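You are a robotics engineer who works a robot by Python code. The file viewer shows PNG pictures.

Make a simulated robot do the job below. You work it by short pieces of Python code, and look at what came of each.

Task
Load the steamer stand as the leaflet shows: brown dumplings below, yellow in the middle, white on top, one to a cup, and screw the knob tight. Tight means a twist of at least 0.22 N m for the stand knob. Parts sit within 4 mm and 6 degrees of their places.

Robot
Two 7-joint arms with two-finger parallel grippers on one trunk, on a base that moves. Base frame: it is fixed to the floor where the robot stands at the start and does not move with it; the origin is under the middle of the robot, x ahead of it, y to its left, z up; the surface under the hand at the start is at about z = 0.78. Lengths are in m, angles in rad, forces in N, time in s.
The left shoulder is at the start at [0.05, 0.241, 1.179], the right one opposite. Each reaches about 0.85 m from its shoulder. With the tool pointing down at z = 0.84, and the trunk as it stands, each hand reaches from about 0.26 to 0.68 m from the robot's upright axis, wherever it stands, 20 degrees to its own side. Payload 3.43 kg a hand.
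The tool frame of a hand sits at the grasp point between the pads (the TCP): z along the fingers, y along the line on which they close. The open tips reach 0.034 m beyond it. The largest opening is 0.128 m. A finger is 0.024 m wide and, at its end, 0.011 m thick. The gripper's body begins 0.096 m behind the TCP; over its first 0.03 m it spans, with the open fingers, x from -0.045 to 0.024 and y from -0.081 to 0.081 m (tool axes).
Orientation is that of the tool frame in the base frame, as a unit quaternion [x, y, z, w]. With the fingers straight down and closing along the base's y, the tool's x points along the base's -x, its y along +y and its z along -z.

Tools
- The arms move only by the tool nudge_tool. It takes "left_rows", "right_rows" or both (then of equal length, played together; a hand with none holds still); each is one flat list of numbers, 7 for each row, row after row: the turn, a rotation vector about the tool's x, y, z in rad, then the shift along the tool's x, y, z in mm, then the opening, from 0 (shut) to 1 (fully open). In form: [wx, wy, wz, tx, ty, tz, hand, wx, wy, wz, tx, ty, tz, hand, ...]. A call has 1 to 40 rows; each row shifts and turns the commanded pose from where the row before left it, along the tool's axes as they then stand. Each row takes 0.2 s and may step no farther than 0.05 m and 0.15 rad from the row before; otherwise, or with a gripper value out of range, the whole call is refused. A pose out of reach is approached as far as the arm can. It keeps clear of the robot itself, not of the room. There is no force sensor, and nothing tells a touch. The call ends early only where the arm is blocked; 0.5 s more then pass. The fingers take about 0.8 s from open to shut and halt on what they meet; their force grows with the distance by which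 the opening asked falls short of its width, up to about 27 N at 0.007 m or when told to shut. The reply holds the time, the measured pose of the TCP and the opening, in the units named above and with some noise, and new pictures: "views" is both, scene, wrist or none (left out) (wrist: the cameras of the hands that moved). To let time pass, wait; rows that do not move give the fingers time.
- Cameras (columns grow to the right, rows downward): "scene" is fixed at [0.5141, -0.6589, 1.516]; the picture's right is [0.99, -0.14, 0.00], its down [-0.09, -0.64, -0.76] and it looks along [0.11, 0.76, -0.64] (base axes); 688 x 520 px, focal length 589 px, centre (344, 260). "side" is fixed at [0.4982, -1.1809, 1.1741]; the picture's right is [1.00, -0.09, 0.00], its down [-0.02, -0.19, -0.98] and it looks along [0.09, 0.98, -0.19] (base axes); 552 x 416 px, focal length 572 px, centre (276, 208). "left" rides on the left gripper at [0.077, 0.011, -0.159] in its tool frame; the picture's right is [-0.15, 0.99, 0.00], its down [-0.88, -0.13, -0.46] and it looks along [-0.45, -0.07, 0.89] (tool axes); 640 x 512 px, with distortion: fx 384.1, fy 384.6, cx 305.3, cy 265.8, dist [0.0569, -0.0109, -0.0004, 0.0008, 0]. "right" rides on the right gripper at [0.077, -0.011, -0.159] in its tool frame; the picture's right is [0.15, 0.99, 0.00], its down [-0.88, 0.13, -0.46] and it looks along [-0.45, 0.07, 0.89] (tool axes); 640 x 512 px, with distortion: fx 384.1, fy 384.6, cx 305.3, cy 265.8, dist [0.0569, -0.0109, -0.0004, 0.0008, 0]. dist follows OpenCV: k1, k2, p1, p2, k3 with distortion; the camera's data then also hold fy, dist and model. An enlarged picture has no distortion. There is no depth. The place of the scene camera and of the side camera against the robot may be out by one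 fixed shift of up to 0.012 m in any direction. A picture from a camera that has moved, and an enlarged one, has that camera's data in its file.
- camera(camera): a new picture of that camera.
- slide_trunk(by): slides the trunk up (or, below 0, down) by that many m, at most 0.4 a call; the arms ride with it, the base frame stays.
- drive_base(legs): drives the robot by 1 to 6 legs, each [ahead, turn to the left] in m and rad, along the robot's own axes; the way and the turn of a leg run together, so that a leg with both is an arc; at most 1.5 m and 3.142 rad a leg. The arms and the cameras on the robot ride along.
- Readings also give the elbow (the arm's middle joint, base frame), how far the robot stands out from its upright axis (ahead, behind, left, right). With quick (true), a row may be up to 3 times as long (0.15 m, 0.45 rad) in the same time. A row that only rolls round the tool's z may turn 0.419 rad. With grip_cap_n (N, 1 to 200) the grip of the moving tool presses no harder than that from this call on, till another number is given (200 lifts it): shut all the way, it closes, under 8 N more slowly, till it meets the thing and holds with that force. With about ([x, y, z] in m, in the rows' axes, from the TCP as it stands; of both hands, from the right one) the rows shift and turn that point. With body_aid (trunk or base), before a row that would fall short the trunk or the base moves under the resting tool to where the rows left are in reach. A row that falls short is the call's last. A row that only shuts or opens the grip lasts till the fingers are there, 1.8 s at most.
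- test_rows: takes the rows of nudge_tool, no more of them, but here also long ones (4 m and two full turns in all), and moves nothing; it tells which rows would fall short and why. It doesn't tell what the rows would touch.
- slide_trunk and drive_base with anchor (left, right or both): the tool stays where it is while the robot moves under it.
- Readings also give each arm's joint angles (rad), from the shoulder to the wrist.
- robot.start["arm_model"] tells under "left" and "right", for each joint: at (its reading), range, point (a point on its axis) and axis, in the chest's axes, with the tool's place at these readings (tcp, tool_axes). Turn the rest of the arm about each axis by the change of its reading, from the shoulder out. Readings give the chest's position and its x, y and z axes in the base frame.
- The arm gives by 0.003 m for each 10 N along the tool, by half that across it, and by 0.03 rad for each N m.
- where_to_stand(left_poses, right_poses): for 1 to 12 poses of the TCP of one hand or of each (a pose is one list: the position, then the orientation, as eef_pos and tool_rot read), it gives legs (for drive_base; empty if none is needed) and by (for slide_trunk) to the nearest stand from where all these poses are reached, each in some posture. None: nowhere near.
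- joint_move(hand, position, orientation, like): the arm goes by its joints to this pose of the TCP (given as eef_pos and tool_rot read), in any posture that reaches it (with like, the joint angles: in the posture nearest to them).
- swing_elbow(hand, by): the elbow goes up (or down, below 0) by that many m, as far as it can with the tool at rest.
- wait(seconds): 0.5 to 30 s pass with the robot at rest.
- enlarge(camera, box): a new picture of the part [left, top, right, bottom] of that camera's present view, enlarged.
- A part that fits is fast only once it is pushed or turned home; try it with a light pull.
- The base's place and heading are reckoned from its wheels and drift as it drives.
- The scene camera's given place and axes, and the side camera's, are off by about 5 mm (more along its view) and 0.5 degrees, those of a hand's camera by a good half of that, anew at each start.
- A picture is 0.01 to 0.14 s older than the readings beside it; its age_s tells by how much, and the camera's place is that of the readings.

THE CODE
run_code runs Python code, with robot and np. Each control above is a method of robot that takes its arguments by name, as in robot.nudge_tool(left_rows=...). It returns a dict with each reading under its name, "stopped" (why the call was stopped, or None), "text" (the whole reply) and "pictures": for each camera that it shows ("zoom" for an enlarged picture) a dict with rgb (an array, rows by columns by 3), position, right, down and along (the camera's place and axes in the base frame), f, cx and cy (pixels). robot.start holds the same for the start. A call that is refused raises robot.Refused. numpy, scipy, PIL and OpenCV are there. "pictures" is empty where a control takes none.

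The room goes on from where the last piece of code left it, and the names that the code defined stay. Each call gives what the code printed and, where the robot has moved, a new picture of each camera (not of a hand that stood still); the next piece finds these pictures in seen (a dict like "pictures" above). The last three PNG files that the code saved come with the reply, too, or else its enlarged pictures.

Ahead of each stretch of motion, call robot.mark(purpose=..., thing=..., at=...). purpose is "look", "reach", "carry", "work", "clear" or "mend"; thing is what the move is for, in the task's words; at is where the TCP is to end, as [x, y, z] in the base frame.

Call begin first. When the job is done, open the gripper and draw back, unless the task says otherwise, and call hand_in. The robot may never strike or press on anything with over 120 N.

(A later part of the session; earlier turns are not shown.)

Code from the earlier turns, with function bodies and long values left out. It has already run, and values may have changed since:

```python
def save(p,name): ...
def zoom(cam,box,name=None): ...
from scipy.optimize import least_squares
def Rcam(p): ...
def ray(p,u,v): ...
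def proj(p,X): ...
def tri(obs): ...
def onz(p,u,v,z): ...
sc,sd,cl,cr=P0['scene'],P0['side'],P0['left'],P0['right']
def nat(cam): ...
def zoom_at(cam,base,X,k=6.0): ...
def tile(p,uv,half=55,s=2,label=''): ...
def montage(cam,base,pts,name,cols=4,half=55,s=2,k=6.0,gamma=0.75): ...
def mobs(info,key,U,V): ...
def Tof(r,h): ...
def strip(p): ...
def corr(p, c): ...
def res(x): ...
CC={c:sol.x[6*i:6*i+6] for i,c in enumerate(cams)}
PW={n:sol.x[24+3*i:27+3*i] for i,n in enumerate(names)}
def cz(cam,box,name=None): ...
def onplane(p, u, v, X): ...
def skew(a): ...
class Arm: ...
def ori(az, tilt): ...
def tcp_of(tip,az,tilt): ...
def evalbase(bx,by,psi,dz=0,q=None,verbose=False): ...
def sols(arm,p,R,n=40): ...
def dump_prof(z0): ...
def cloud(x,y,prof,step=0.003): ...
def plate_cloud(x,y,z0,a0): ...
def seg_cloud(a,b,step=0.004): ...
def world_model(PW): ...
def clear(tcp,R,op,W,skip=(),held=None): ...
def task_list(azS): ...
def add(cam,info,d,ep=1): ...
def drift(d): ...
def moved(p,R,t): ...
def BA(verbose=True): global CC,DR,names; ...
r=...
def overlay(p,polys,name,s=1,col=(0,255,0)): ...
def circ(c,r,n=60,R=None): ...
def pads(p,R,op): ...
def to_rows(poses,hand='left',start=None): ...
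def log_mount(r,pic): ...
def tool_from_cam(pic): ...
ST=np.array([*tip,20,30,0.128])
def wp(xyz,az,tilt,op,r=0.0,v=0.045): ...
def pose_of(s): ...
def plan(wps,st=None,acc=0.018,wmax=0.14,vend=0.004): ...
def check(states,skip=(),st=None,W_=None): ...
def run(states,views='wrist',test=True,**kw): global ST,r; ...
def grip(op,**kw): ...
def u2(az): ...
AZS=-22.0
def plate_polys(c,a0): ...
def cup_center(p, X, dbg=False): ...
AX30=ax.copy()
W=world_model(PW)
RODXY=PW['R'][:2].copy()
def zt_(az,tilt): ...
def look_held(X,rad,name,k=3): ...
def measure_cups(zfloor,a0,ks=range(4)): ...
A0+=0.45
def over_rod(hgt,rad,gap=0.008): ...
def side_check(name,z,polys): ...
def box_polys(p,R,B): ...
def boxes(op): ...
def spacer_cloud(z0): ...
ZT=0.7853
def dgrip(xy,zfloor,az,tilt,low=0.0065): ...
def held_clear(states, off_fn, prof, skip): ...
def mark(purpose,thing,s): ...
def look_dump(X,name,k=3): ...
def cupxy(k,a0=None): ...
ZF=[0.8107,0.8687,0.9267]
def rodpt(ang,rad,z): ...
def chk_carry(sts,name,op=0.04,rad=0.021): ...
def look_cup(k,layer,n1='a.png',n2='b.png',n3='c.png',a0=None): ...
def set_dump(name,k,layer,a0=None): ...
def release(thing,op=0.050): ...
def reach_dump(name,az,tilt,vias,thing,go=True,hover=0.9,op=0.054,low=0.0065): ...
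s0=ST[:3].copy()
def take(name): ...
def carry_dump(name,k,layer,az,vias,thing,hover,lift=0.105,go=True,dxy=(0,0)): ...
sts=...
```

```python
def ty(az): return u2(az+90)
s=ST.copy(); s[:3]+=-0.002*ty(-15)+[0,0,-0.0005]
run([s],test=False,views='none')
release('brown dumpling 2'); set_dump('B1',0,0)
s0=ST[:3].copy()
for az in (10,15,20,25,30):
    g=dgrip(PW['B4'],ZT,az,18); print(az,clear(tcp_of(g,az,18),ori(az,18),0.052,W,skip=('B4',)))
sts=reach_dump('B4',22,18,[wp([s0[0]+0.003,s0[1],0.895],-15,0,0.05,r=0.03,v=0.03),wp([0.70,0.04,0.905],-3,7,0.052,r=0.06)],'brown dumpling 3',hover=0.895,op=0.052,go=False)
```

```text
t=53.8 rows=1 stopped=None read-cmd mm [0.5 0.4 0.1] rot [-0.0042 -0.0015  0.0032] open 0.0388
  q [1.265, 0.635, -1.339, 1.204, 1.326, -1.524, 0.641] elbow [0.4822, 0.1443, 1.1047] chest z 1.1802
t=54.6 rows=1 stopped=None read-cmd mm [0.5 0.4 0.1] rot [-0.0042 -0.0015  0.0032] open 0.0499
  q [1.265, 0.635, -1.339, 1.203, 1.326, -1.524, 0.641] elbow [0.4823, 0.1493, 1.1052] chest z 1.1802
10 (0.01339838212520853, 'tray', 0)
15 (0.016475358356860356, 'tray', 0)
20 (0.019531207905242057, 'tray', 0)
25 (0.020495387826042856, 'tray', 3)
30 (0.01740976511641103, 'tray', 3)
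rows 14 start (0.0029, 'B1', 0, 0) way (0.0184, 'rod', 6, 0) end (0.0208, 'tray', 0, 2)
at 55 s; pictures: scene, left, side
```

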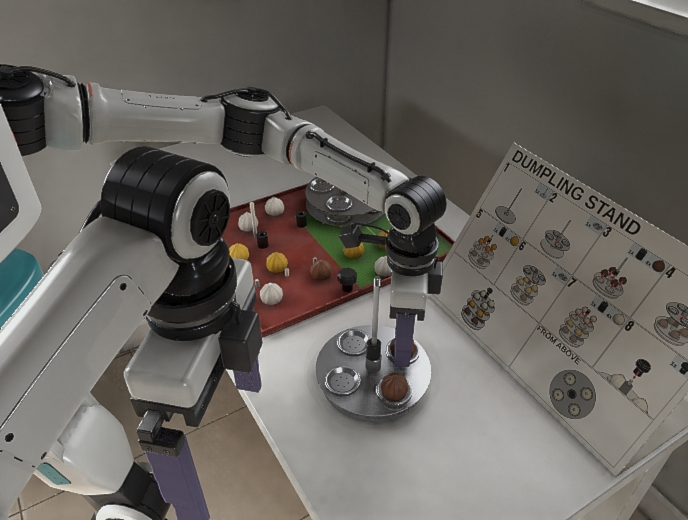

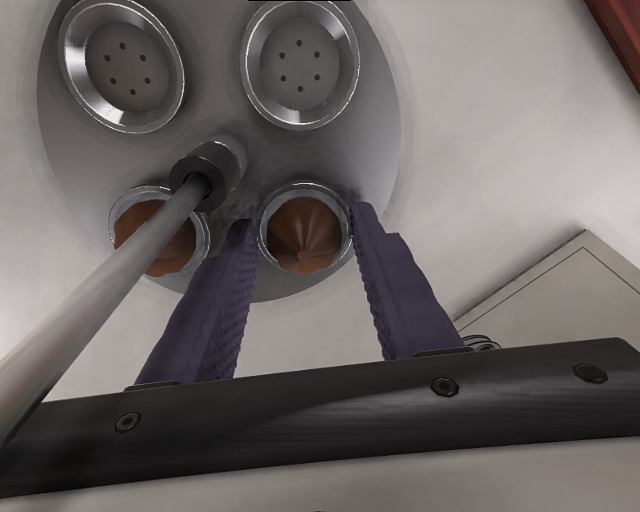

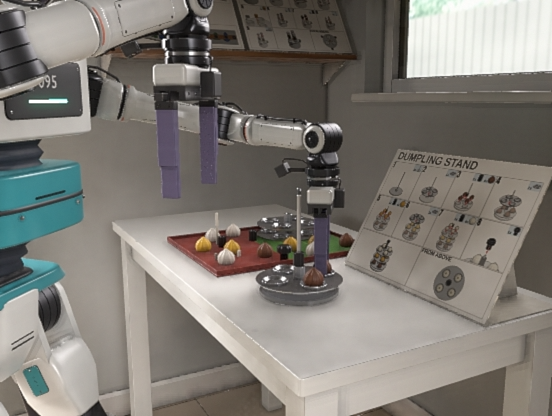

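```python
sts=reach_dump('B4',18,18,[wp([s0[0]+0.003,s0[1],0.895],-15,0,0.05,r=0.03,v=0.03),wp([0.70,0.04,0.905],-3,7,0.052,r=0.06)],'brown dumpling 3',hover=0.895,op=0.054)
look_dump(PW['B4'],'a.png'); look_cup(0,0,None,'b.png',None); save(zoom_at('side',sd,PW['B4']),'c.png')
```

```text
rows 14 start (0.0029, 'B1', 0, 0) way (0.0184, 'rod', 6, 0) end (0.0182, 'tray', 0, 2)
t=58.5 rows=14 stopped=None read-cmd mm [-0.  -1.3  1. ] rot [ 0.0016 -0.0006 -0.0029] open 0.0536 | cam-cmd [ 0.2 -0.8  1.2] [ 0.0016 -0.0022 -0.0025]
  q [1.136, 1.002, -1.244, 0.925, 1.227, -1.134, 0.621] elbow [0.4352, 0.2508, 1.1069] chest z 1.1792
at 59 s; pictures: scene, left, side, a.png, b.png, c.png
```

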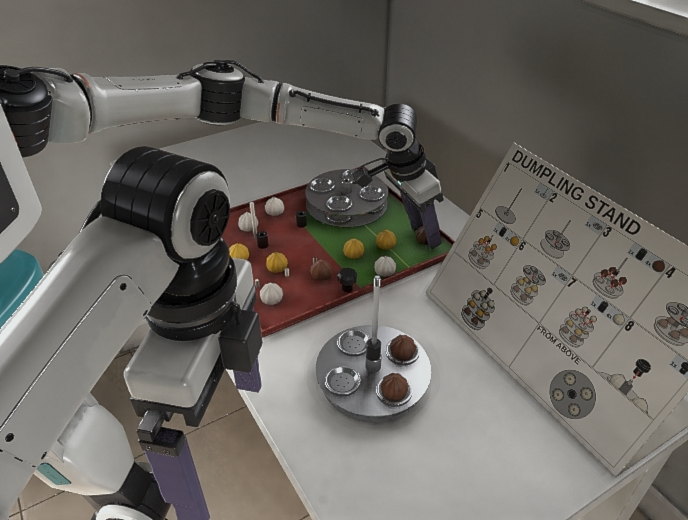

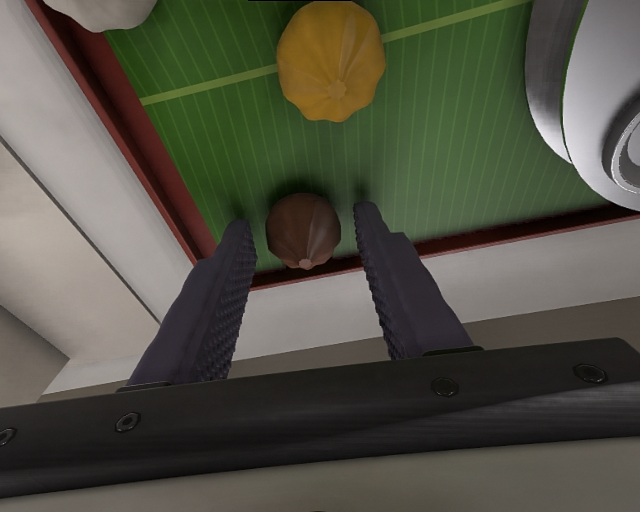

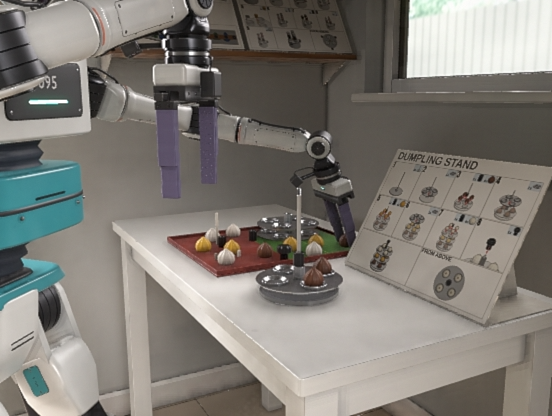

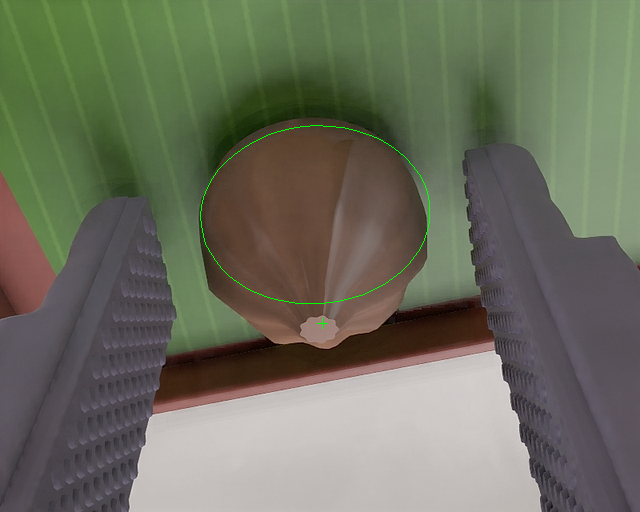

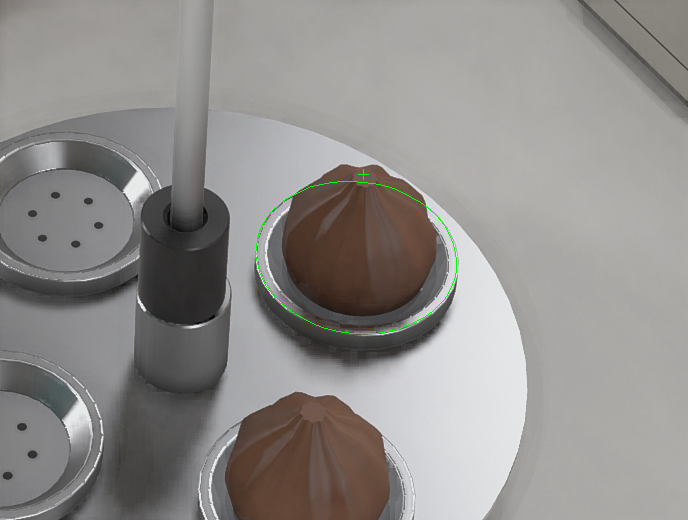

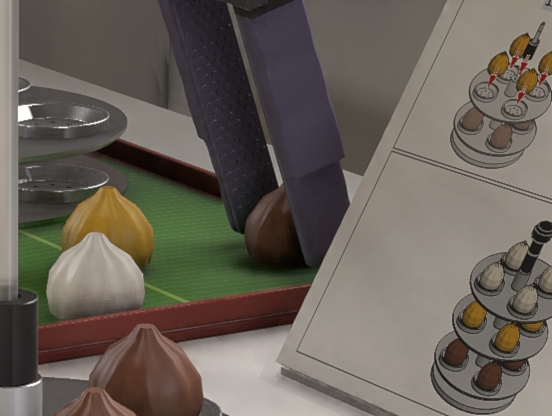

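```python
take('B4')
sts=carry_dump('B4',2,0,-10,[wp(rodpt(135,0.125,0.885),-5,18,0,r=0.08)],'brown dumpling 3 into a cup of the lowest plate',0.872,lift=0.09)
look_cup(2,0,'a.png','b.png','c.png')
```

```text
t=60.3 rows=1 stopped=None read-cmd mm [ 0.1 -1.3  1.1] rot [ 0.0019 -0.0025 -0.003 ] open 0.0386
  q [1.136, 1.002, -1.244, 0.925, 1.227, -1.136, 0.621] elbow [0.4352, 0.2508, 1.1069] chest z 1.1792
rows 17 hand (0.0195, 'tray', 0, 0) end (0.0021, 'P1', 3, 1) held (0.012, 'P1', 14)
t=64.0 rows=17 stopped=None read-cmd mm [ 0.6 -0.4 -0. ] rot [ 0.0022  0.0035 -0.0036] open 0.0386 | cam-cmd [ 0.1 -0.5  0.4] [-0.0008  0.0034 -0.0006]
  q [1.171, 0.78, -1.414, 1.939, 0.96, -1.477, 1.337] elbow [0.4648, 0.1928, 1.0891] chest z 1.1795
at 64 s; pictures: scene, left, side, a.png, b.png, c.png
```

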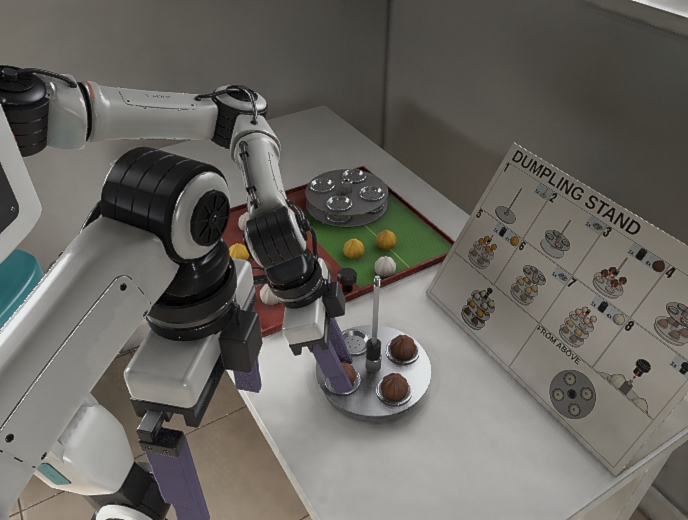

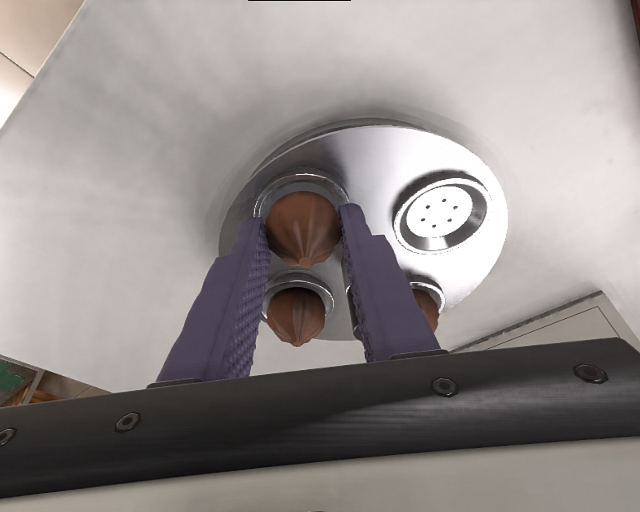

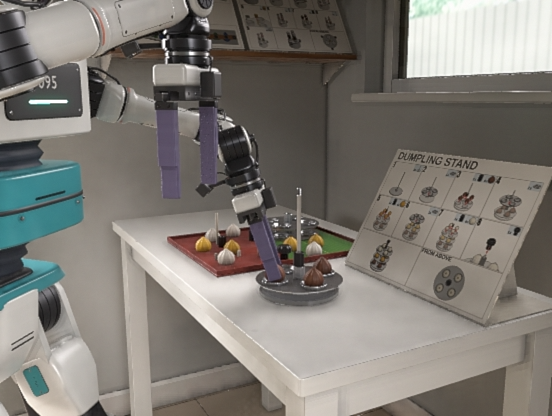

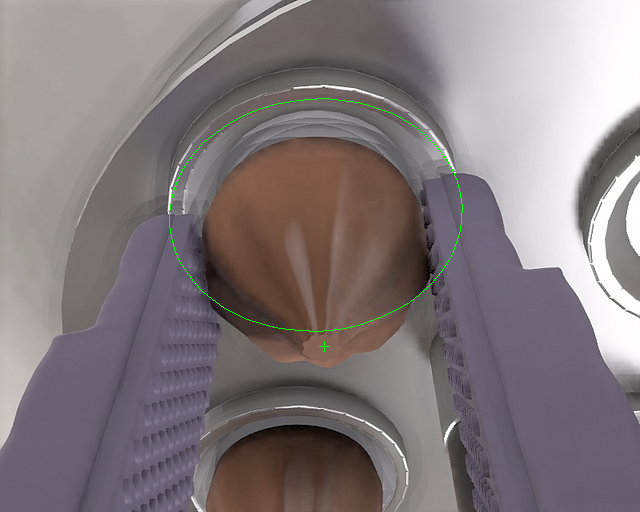

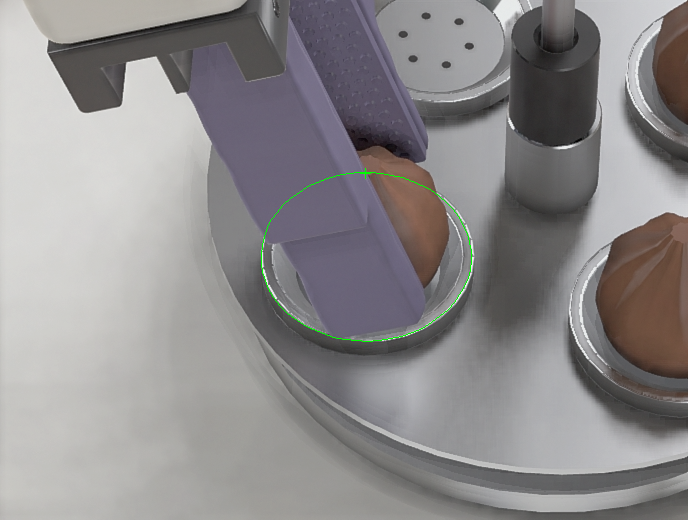

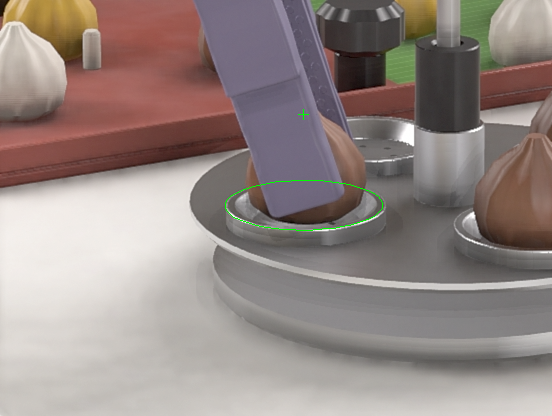

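```python
release('brown dumpling 3'); set_dump('B4',2,0)
s0=ST[:3].copy()
sts=reach_dump('B3',-48,13,[wp(s0-0.075*zt_(-10,18),-10,18,0.05,r=0.035,v=0.03)],'brown dumpling 4',hover=0.88,op=0.054)
look_dump(PW['B3'],'a.png'); look_cup(2,0,None,'b.png','c.png')
```

```text
t=65.4 rows=1 stopped=None read-cmd mm [-0.9 -0.5  0.6] rot [ 0.0022  0.0035 -0.0036] open 0.0505
  q [1.171, 0.784, -1.414, 1.943, 0.96, -1.477, 1.335] elbow [0.4642, 0.1903, 1.0899] chest z 1.1795
rows 13 start (0.005, 'B4', 0, 0) way (0.03, 'B3', 0, 7) end (0.0185, 'p3', 0, 2)
t=68.5 rows=13 stopped=None read-cmd mm [-0.3  0.5 -0.4] rot [0.0011 0.0029 0.003 ] open 0.0543 | cam-cmd [-1.6  0.8 -0.8] [0.0021 0.0039 0.0036]
  q [0.969, 1.548, -1.358, 1.873, 1.471, -0.984, -0.147] elbow [0.3188, 0.358, 1.1669] chest z 1.1795
at 69 s; pictures: scene, left, side, a.png, b.png, c.png
```

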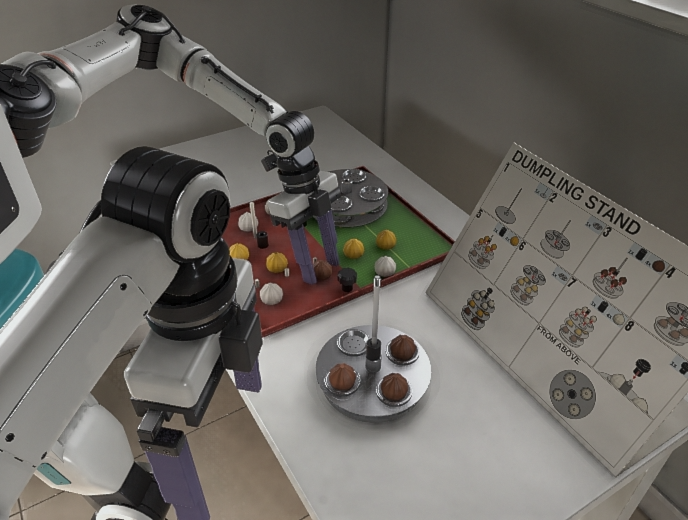

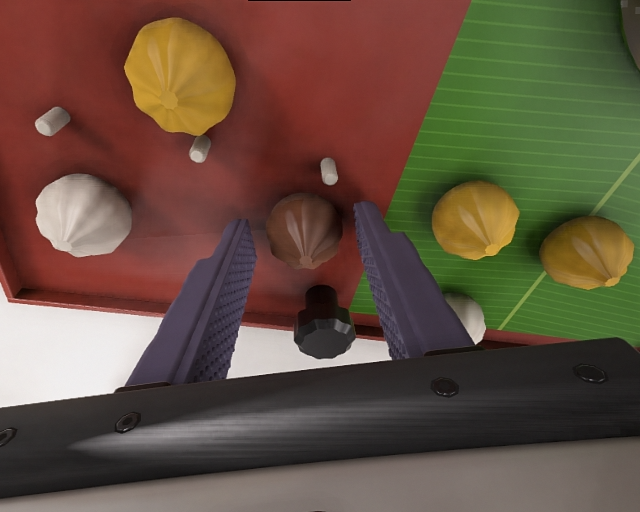

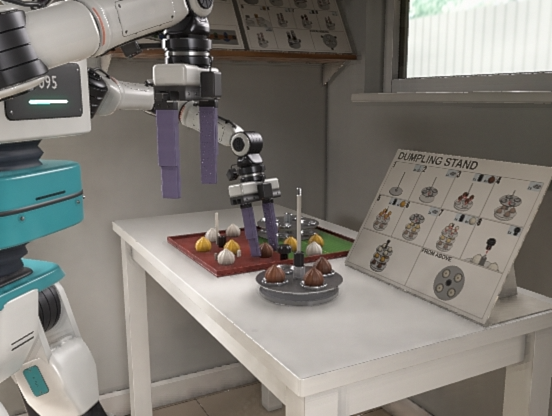

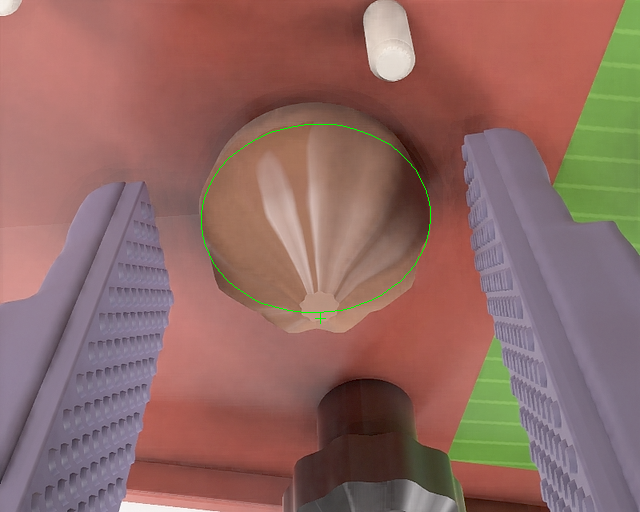

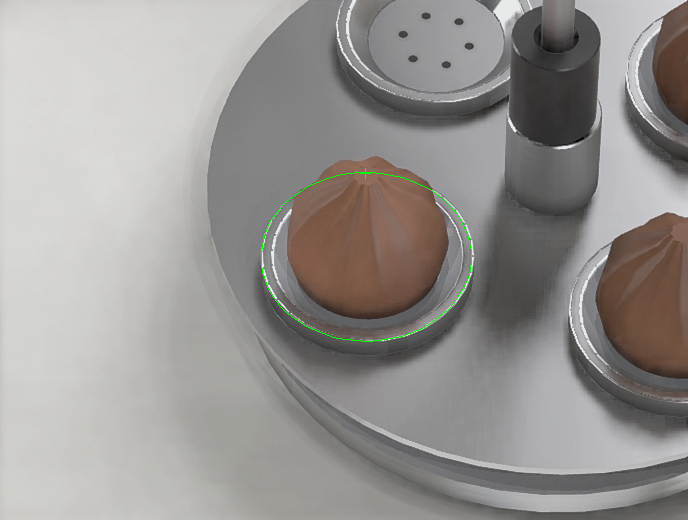

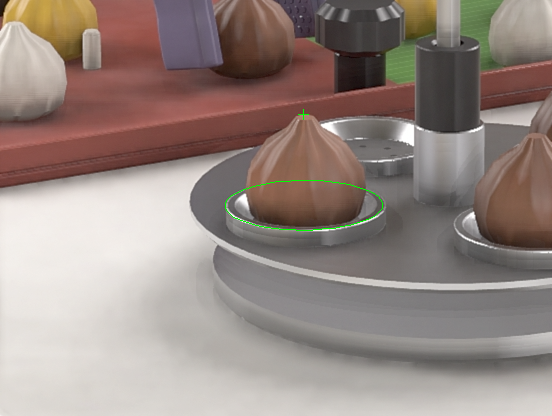

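```python
take('B3')
sts=carry_dump('B3',1,0,-42,[],'brown dumpling 4 into a cup of the lowest plate',0.87,lift=0.085)
look_cup(1,0,'a.png','b.png',None)
```

```text
t=69.9 rows=1 stopped=None read-cmd mm [-0.3  0.5 -0.3] rot [0.0011 0.0029 0.003 ] open 0.0384
  q [0.969, 1.548, -1.358, 1.874, 1.471, -0.983, -0.147] elbow [0.3188, 0.358, 1.1669] chest z 1.1795
rows 11 hand (0.017, 'p3', 0, 0) end (0.002, 'P1', 3, 1) held (0.0094, 'p3', 0)
t=72.4 rows=11 stopped=None read-cmd mm [-0.6 -0.4 -0.7] rot [-0.0037  0.0027 -0.0046] open 0.0387 | cam-cmd [-0.6  0.1 -1. ] [-0.0022  0.0041 -0.0039]
  q [1.189, 1.03, -1.382, 1.843, 1.251, -1.281, 0.443] elbow [0.4313, 0.259, 1.1141] chest z 1.1758
at 72 s; pictures: scene, left, side, a.png, b.png
```

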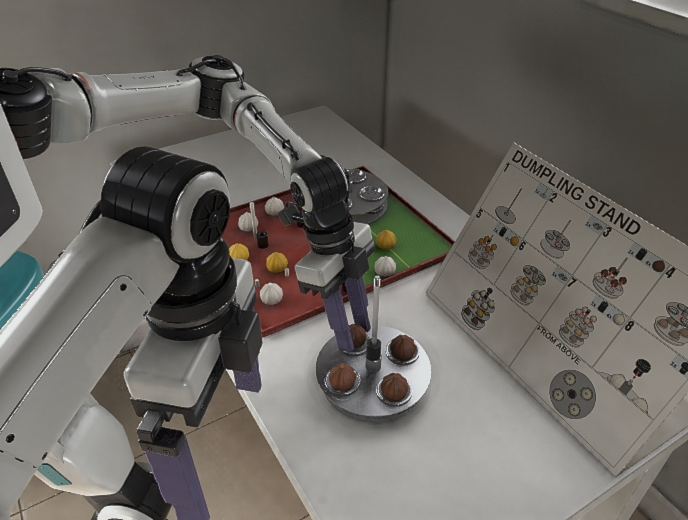

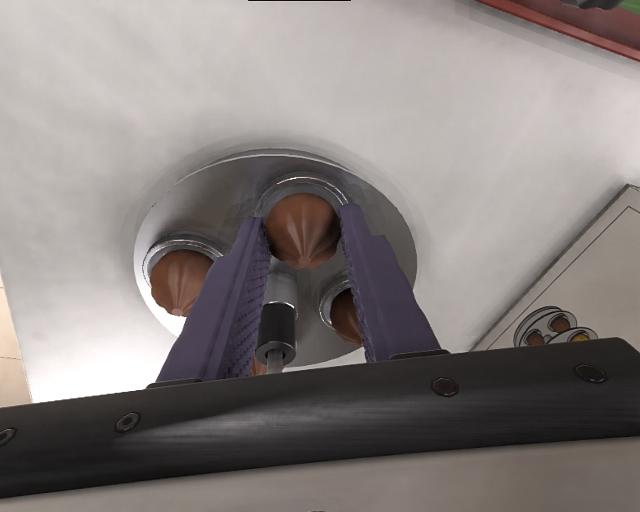

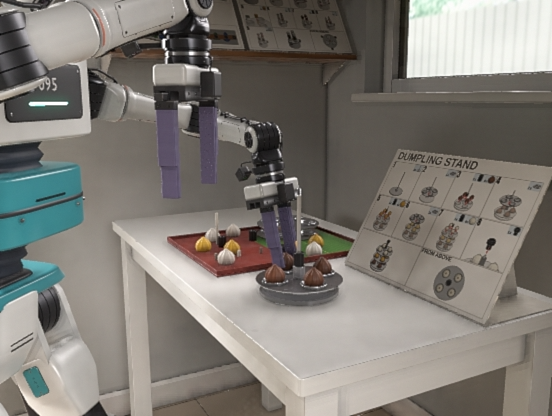

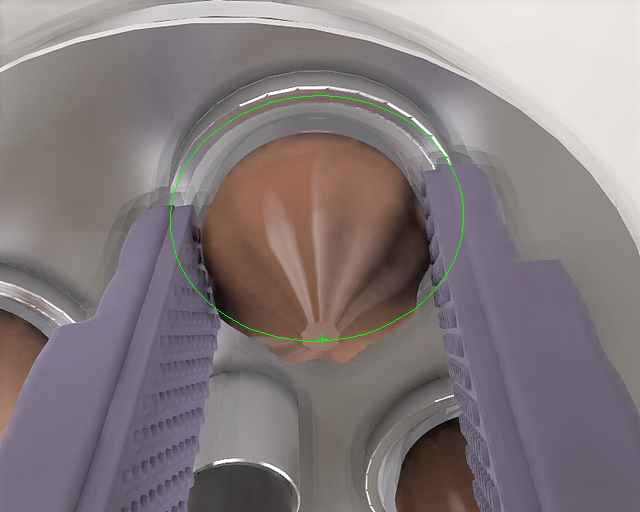

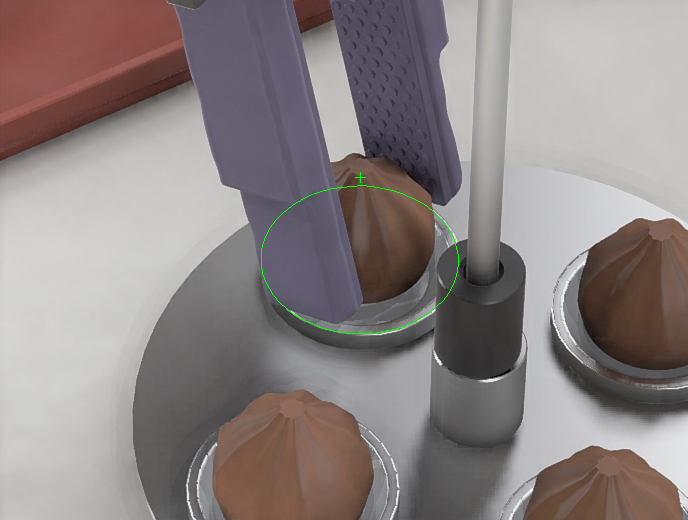

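```python
release('brown dumpling 4'); set_dump('B3',1,0)
def fit_plate(cxy,zfloor,a0):
    pts=[];ks=[]
    for k in range(4):
        X=np.array([*cxy,zfloor])+0.055*u2(a0+90*k); z=corr(zoom_at('scene',sc,X),CC['scene']); c,m,s=cup_center(z,X)
        if s<0.0003 and abs(m-0.009)<0.0004: pts.append(c[:2]); ks.append(k)
    pts=np.array(pts); f=lambda x:(pts-x[:2]-0.055*np.array([u2(x[2]+90*k)[:2] for k in ks])).ravel()*1000
    s=least_squares(f,[*cxy,a0]); print('plate fit',ks,s.x,np.round(s.fun,2)); return s.x
x2=fit_plate(PW['H'][:2],PW['H'][2]-0.03-0.0256,PW['cupang'])
print(PW['H'],PW['cupang'],A0)
```

```text
t=73.6 rows=1 stopped=None read-cmd mm [-0.7 -0.5 -0.6] rot [-0.0037  0.0027 -0.0046] open 0.0502
  q [1.189, 1.03, -1.382, 1.845, 1.251, -1.281, 0.443] elbow [0.4313, 0.259, 1.1141] chest z 1.1758
plate fit [3] [ 0.6645  0.374  64.7293] [-0.  0.]
[0.6646 0.3735 0.8752] 64.72926790570764 23.179267905707643
at 74 s; pictures: scene, left, side, 262_zoom.png, 263_zoom.png, 264_zoom.png
```

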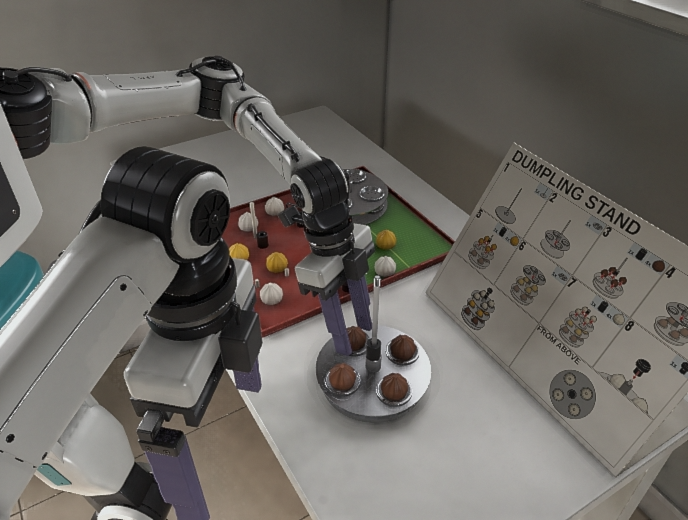

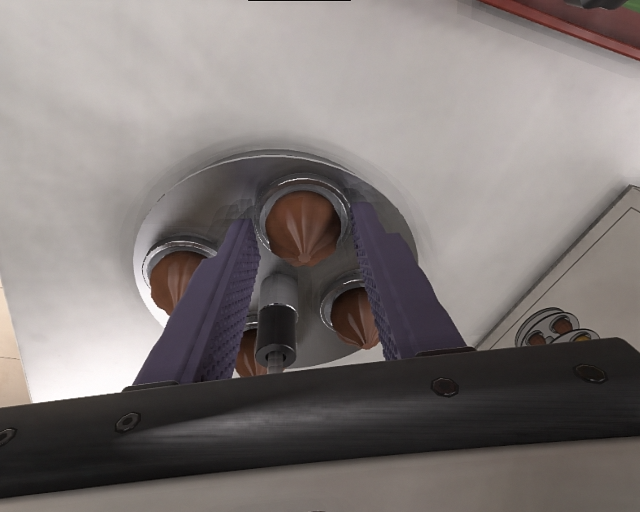

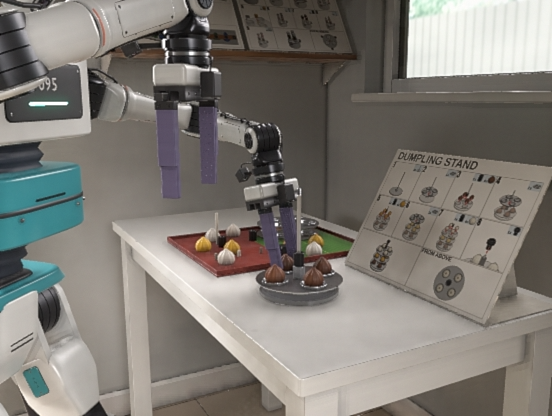

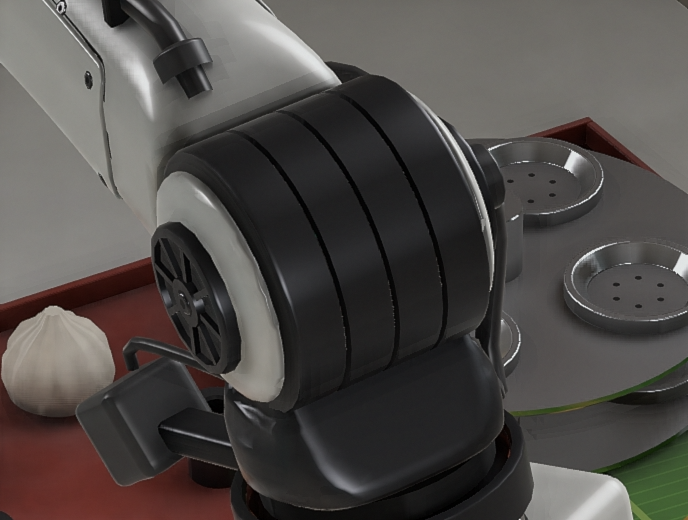

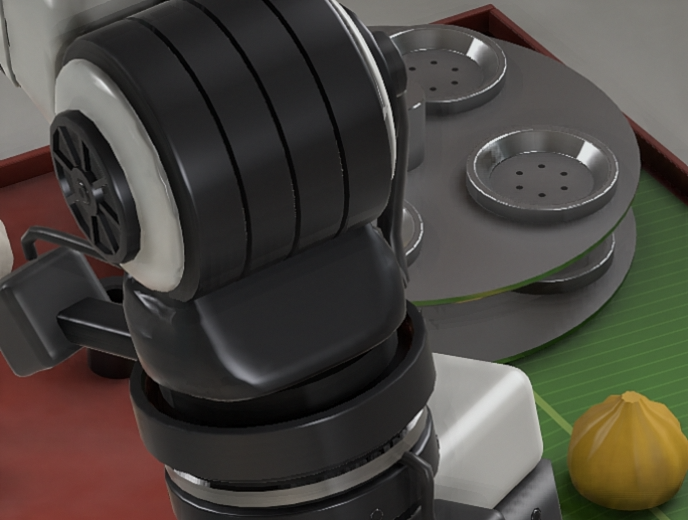

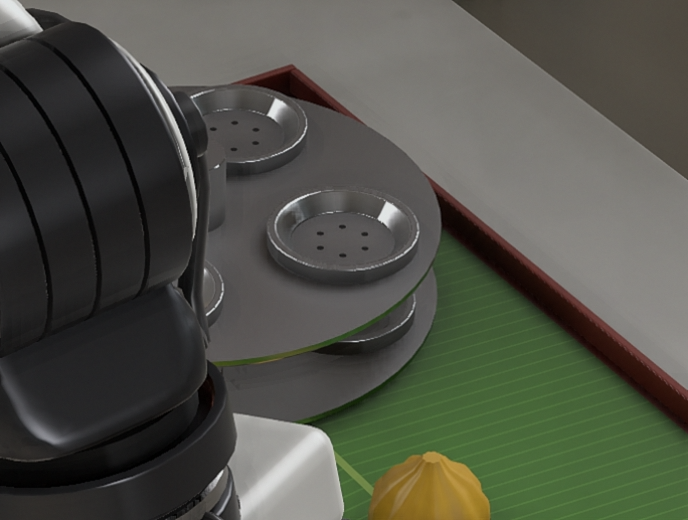

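```python
def reach_plate(i,vias,thing):
    g=np.array([*PW['H'][:2],PW['H'][2]-0.015-0.03*i])+0.004*u2(20); z=zt_(20,30)
    sts=plan(vias+[wp(g-0.10*z,20,30,0.036,r=0.06),wp(g-0.025*z,20,30,0.036,r=0.005,v=0.03),wp(g,20,30,0.036,v=0.013)])
    a,b,c=check(sts[:2]),check(sts[2:-3],st=sts[1]),check(sts[-3:],st=sts[-4]); print('rows',len(sts),a,b,c)
    assert a[0]>0.0015 and b[0]>0.006 and c[0]>0.003
    mark('reach',thing,sts[-1]); run(sts,grip_cap_n=200)
    X=PW['H']-[0,0,0.03*i]; look_held(X,0.012,'a.png')
s0=ST[:3].copy()
reach_plate(1,[wp(s0-0.08*zt_(-42,13),-42,13,0.05,r=0.04,v=0.03)],'second steamer plate (by its hub)')
z1=cz('scene',[300,310,455,427]); overlay(z1,[[np.array([*cupxy(k),ZF[0]+0.0365])] for k in range(4)],'b.png')
z2=cz('side',[252,240,348,312]); overlay(z2,[[np.array([*cupxy(k),ZF[0]+0.0365])] for k in range(4)],'c.png')
```

```text
rows 16 (0.0049, 'B3', 0, 0) (0.03, 'P2', 0, 10) (0.0053, 'P2', 3, 2)
t=77.9 rows=16 stopped=None read-cmd mm [ 0.1  0.9 -0.7] rot [ 0.0024  0.0001 -0.0008] open 0.0362 | cam-cmd [-0.1  0.8 -1.4] [ 0.      0.0013 -0.0002]
  q [1.114, 1.723, -1.562, 1.621, 1.185, -0.726, 0.86] elbow [0.2724, 0.3763, 1.193] chest z 1.1792
at 78 s; pictures: scene, left, side, a.png, b.png, c.png
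```

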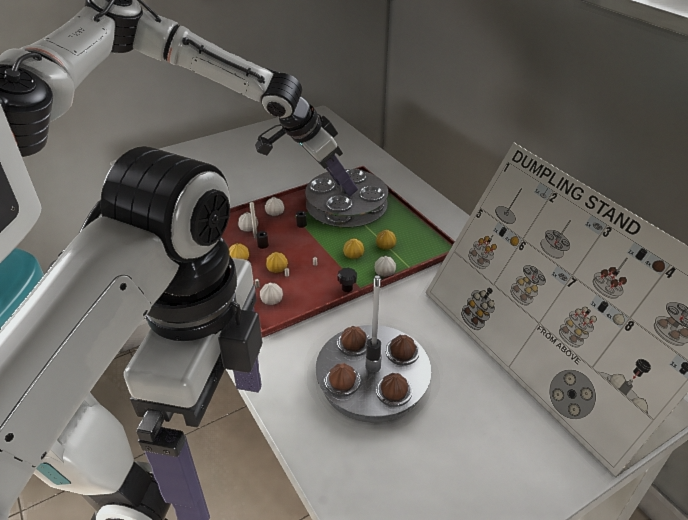

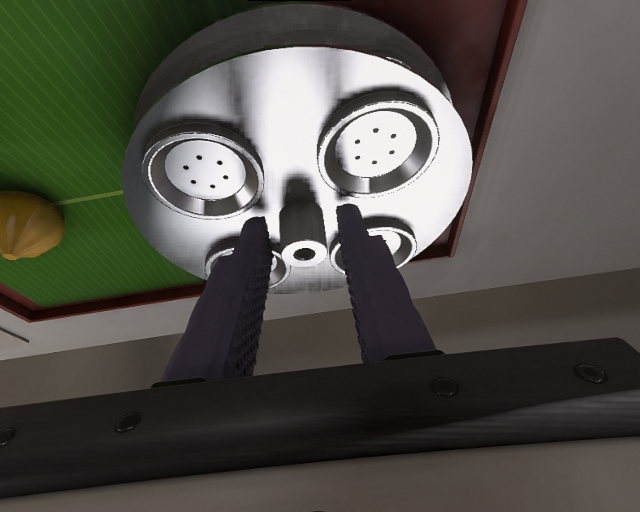

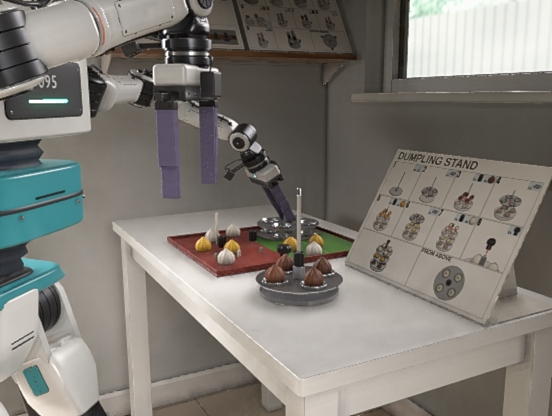

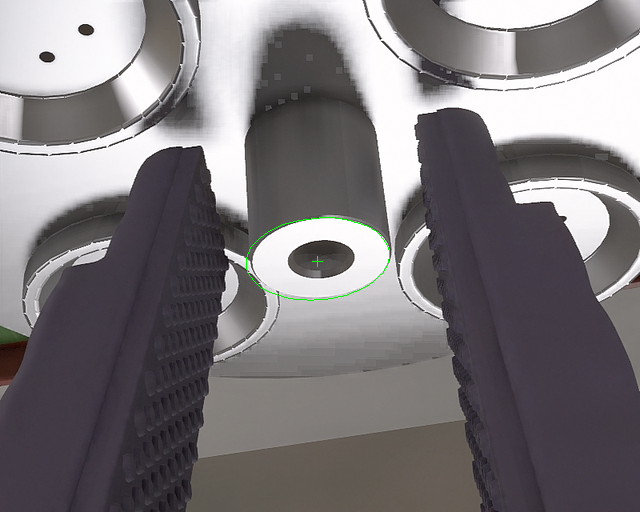

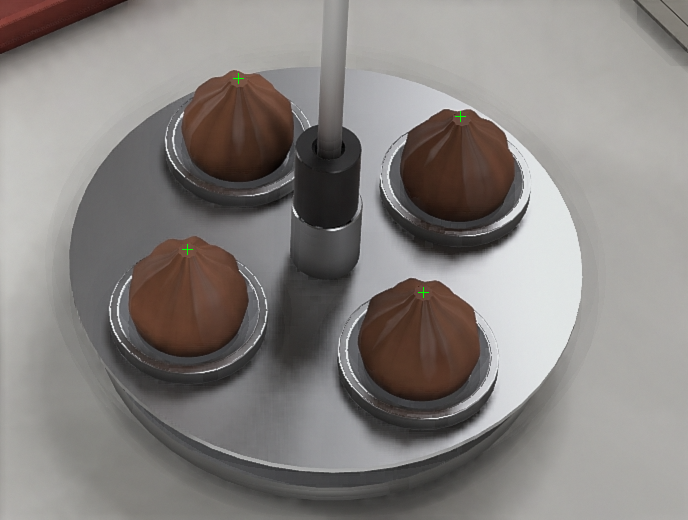

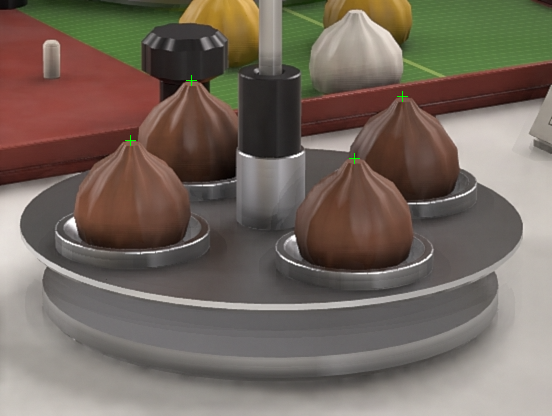

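```python
def carry_plate(i,thing):
    grip(0.0,views='none'); assert 0.020<r['left_opening']<0.026
    g=ST[:3].copy(); top=np.array([AX30[0],AX30[1],PW['R'][2]+0.014+0.009])
    sts=plan([wp(g+[0,0,0.09+0.02*i],20,30,0,r=0.06,v=0.03),wp([top[0]+0.0,top[1]+0.17,top[2]+0.022],-8,30,0,r=0.1,v=0.042),wp(top+[0,0,0.019],AZS,30,0,r=0.015,v=0.04),wp(top,AZS,30,0,v=0.012)],acc=0.012)
    near=[s for s in sts if np.linalg.norm(s[:2]-RODXY)<0.14]; print('rows',len(sts),'over rod',np.round([s[2]-0.015-PW['R'][2] for s in near],3))
    assert min(s[2]-0.015-PW['R'][2] for s in near)>0.007
    mark('carry',thing,np.r_[top[:2],0.8196+0.058*i,AZS,30,0]); run(sts)
    pc=np.array([*RODXY,PW['R'][2]+0.010])
    x=fit_plate(RODXY,pc[2]+0.0044,A0); print('offset at nominal height, mm',(x[:2]-RODXY)*1000,'angle',x[2]-A0)
    zs=corr(zoom_at('side',sd,pc),CC['side']); overlay(zs,[[pc+[0,0,0.03]],[pc+[0,0,-0.024]],circ(pc+[0,0,0.03],0.012)]+[circ(pc+[0,0,0.01]+0.055*u2(A0+90*k),0.026) for k in range(4)],'a.png',s=2)
    return x
x=carry_plate(1,'second steamer plate onto the rod')
```

```text
t=78.7 rows=1 stopped=None read-cmd mm [ 0.2  0.8 -0.7] rot [ 0.0024  0.0001 -0.0008] open 0.0234
  q [1.114, 1.721, -1.562, 1.621, 1.185, -0.728, 0.86] elbow [0.2724, 0.3763, 1.193] chest z 1.1792
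rows 18 over rod [0.027 0.029 0.028 0.027 0.017 0.008]
t=82.8 rows=18 stopped=None read-cmd mm [ 0.4  1.2 -1.2] rot [-0.005  -0.001  -0.0026] open 0.0234 | cam-cmd [-0.1  1.  -0.7] [-0.0037  0.0007 -0.0024]
  q [1.44, 0.946, -1.162, 2.044, 1.189, -1.595, 0.988] elbow [0.4557, 0.236, 1.1603] chest z 1.1762
plate fit [0, 2, 3] [ 0.6316 -0.0971 22.7687] [-0.44 -0.57  0.42  0.03  0.01  0.54]
offset at nominal height, mm [-0.7397 -0.7705] angle -0.41061367267256443
at 83 s; pictures: scene, left, side, a.png
```

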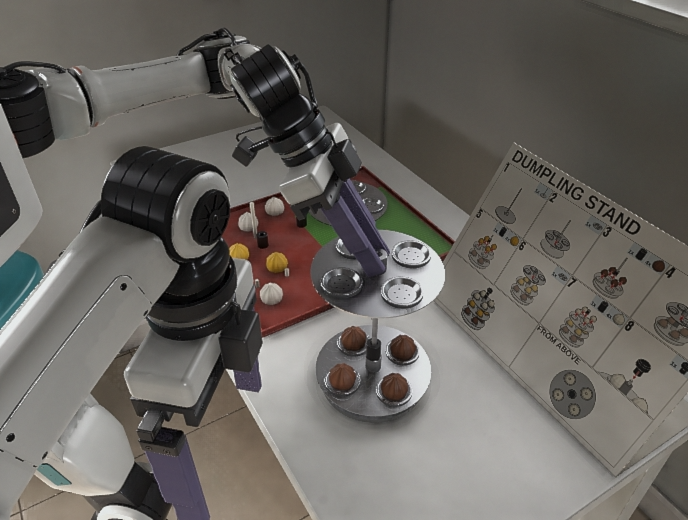

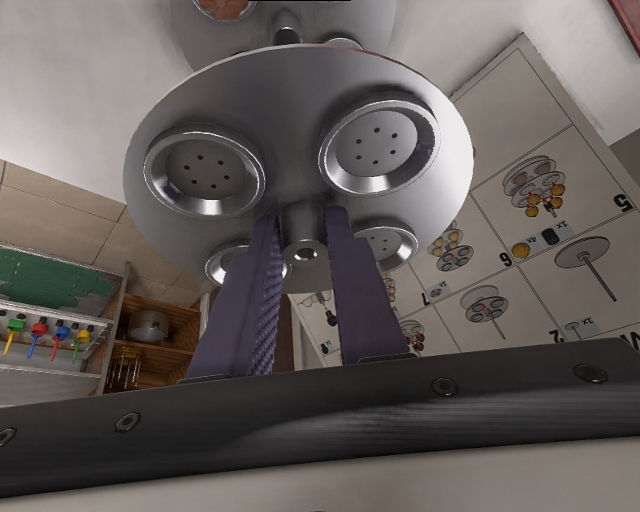

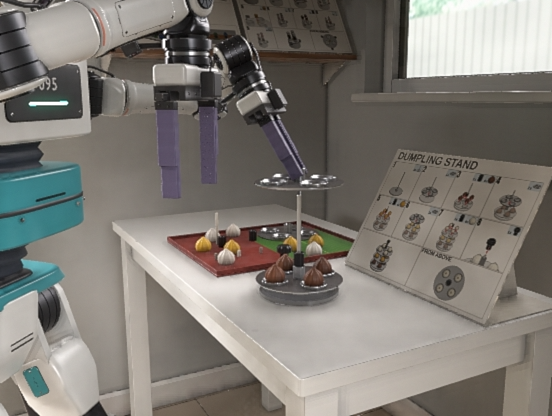

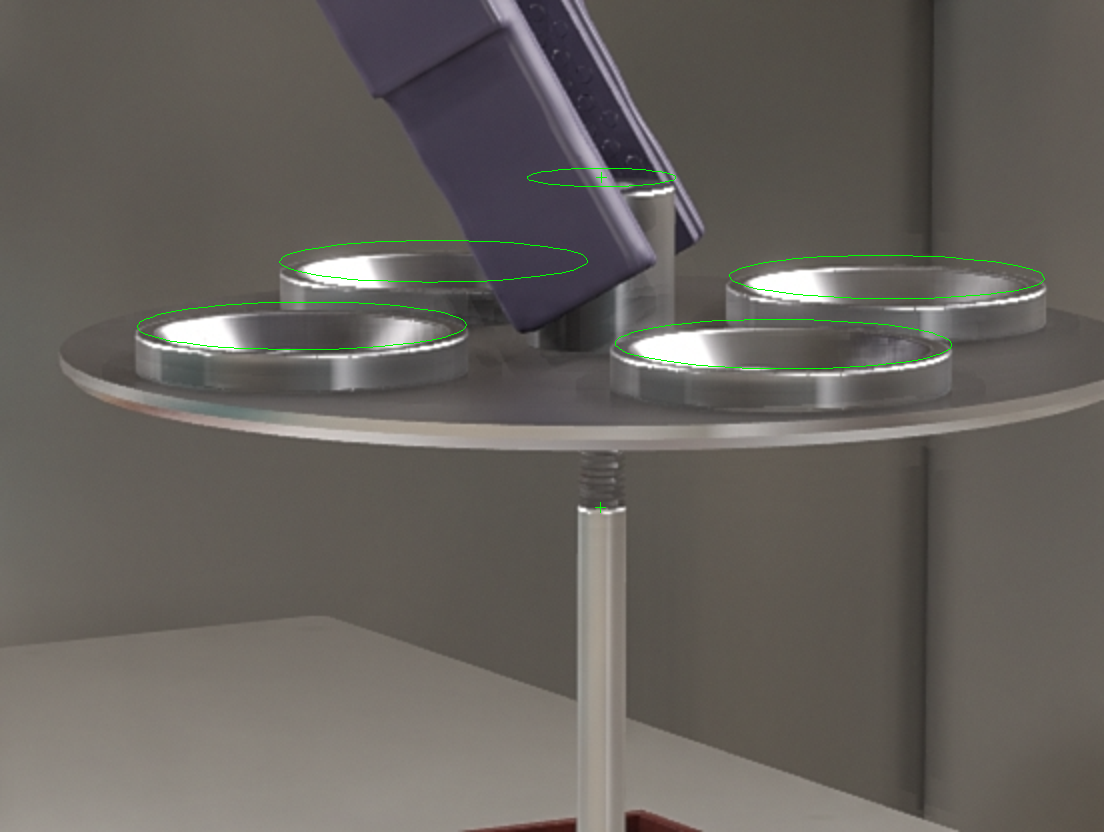

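```python
def slide_down(dxy,zend,gap=0.009):
    ax=ST[:3]+[dxy[0],dxy[1],0]; az,tilt=ST[3:5]
    sts=plan([wp(ax+[0,0,-0.004],az,tilt,0,r=0.002,v=0.005),wp(ax+[0,0,-gap-0.008],az,tilt,0,r=0.002,v=0.005),wp([ax[0],ax[1],zend+0.011],az,tilt,0,r=0.005,v=0.025),wp([ax[0],ax[1],zend],az,tilt,0,v=0.008)],acc=0.010,vend=0.002)
    run(sts)
slide_down((0.0003,-0.0009),0.8785)
side_check('a.png',0.87,[[np.array([*RODXY,0.8643])],[np.array([*RODXY,0.8943])],circ([*RODXY,0.8943],0.012)])
zr_=corr(zoom_at('scene',sc,PW['R']-[0,0,0.05],k=4),CC['scene']); overlay(zr_,[[PW['R']]],'b.png')
```

```text
t=85.3 rows=11 stopped=None read-cmd mm [-0.1  0.1  1.1] rot [-0.0018  0.0004  0.0021] open 0.0234 | cam-cmd [ 1.   0.9 -0.8] [-0.0046 -0.0005 -0.0004]
  q [1.173, 0.97, -1.316, 2.047, 0.885, -1.33, 1.065] elbow [0.4386, 0.2441, 1.1091] chest z 1.1763
at 85 s; pictures: scene, left, side, a.png, b.png
```

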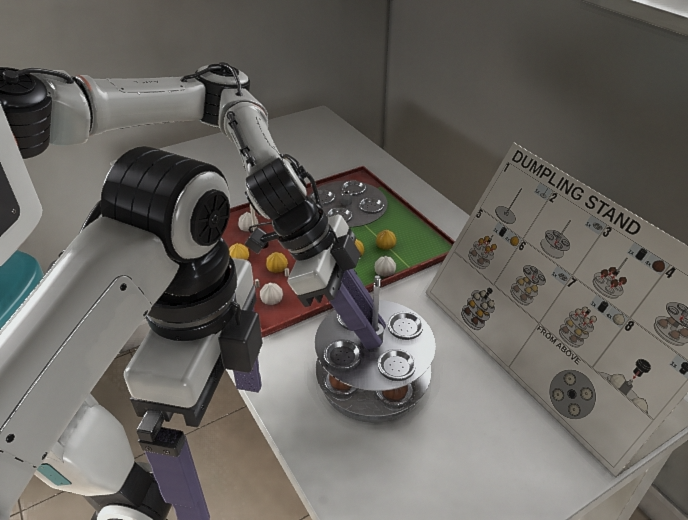

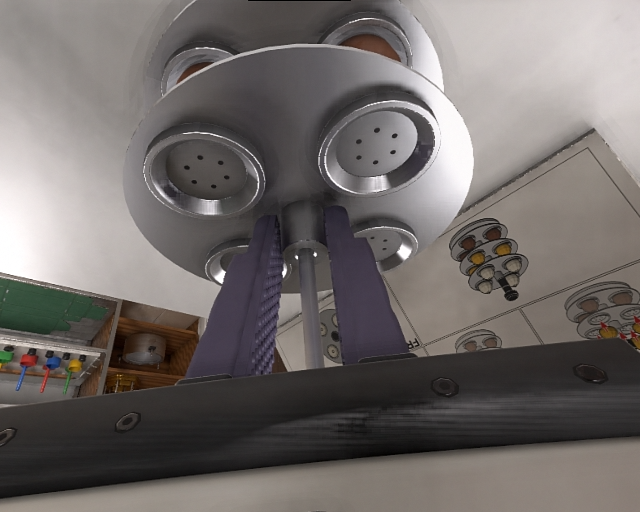

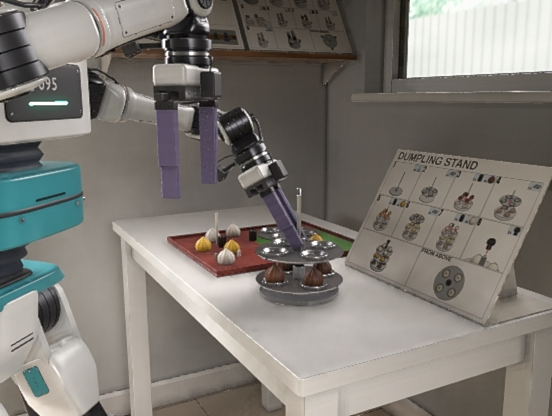

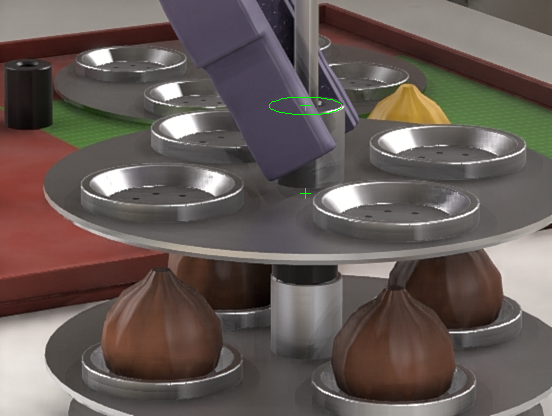

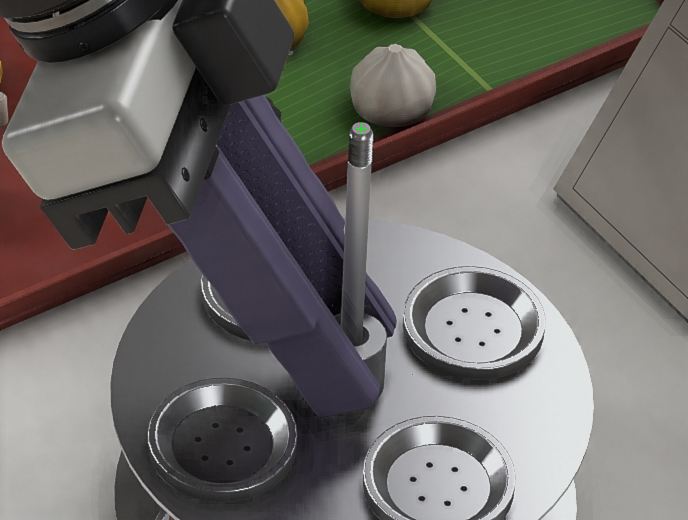

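```python
W['P2']=plate_cloud(*RODXY,0.8643,A0)
def reach_spacer(name,az,tilt,vias,thing,op=0.036,go=True):
    g=np.array([*PW[name][:2],PW[name][2]-0.015])+0.004*tilt/30*u2(az); z=zt_(az,tilt)
    sts=plan(vias+[wp(g-0.11*z,az,tilt,op,r=0.06),wp(g-0.025*z,az,tilt,op,r=0.005,v=0.03),wp(g,az,tilt,op,v=0.013)])
    a,b,c=check(sts[:2]),check(sts[2:-3],st=sts[1]),check(sts[-3:],st=sts[-4],skip=(name,)); print('rows',len(sts),a,b,c)
    if not go: return sts
    assert a[0]>0.0015 and b[0]>0.005 and c[0]>0.004
    mark('reach',thing,sts[-1]); run(sts,grip_cap_n=200); look_held(PW[name],0.011,'a.png')
release('second steamer plate',0.036)
s0=ST[:3].copy()
reach_spacer('S2',20,30,[wp(s0-0.085*zt_(AZS,30),AZS,30,0.036,r=0.045,v=0.03)],'second spacer')
x=fit_plate(RODXY,ZF[1],A0); print((x[:2]-RODXY)*1000,x[2]-A0)
```

```text
t=85.8 rows=1 stopped=None read-cmd mm [-0.1 -0.2  1.1] rot [-0.005  -0.001  -0.0026] open 0.0365
  q [1.173, 0.969, -1.316, 2.047, 0.885, -1.33, 1.065] elbow [0.44, 0.2434, 1.1059] chest z 1.1763
rows 16 (0.0042, 'P2', 0, 0) (0.018, 'rod', 3, 0) (0.0213, 'W3', 1, 2)
t=89.4 rows=16 stopped=None read-cmd mm [ 0.7  0.2 -0.3] rot [ 0.     -0.0003  0.0006] open 0.0365 | cam-cmd [-0.1  0.  -0.7] [-0.0004 -0.0015 -0.    ]
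  q [1.079, 1.888, -1.737, 2.063, 0.735, -0.719, 1.377] elbow [0.2257, 0.3805, 1.2121] chest z 1.1771
plate fit [0, 1, 2, 3] [ 0.6326 -0.0975 22.8561] [-0.23 -0.14  0.1  -0.3   0.23  0.13 -0.09  0.31]
[ 0.3467 -1.1852] -0.3231687016666953
at 89 s; pictures: scene, left, side, a.png
```

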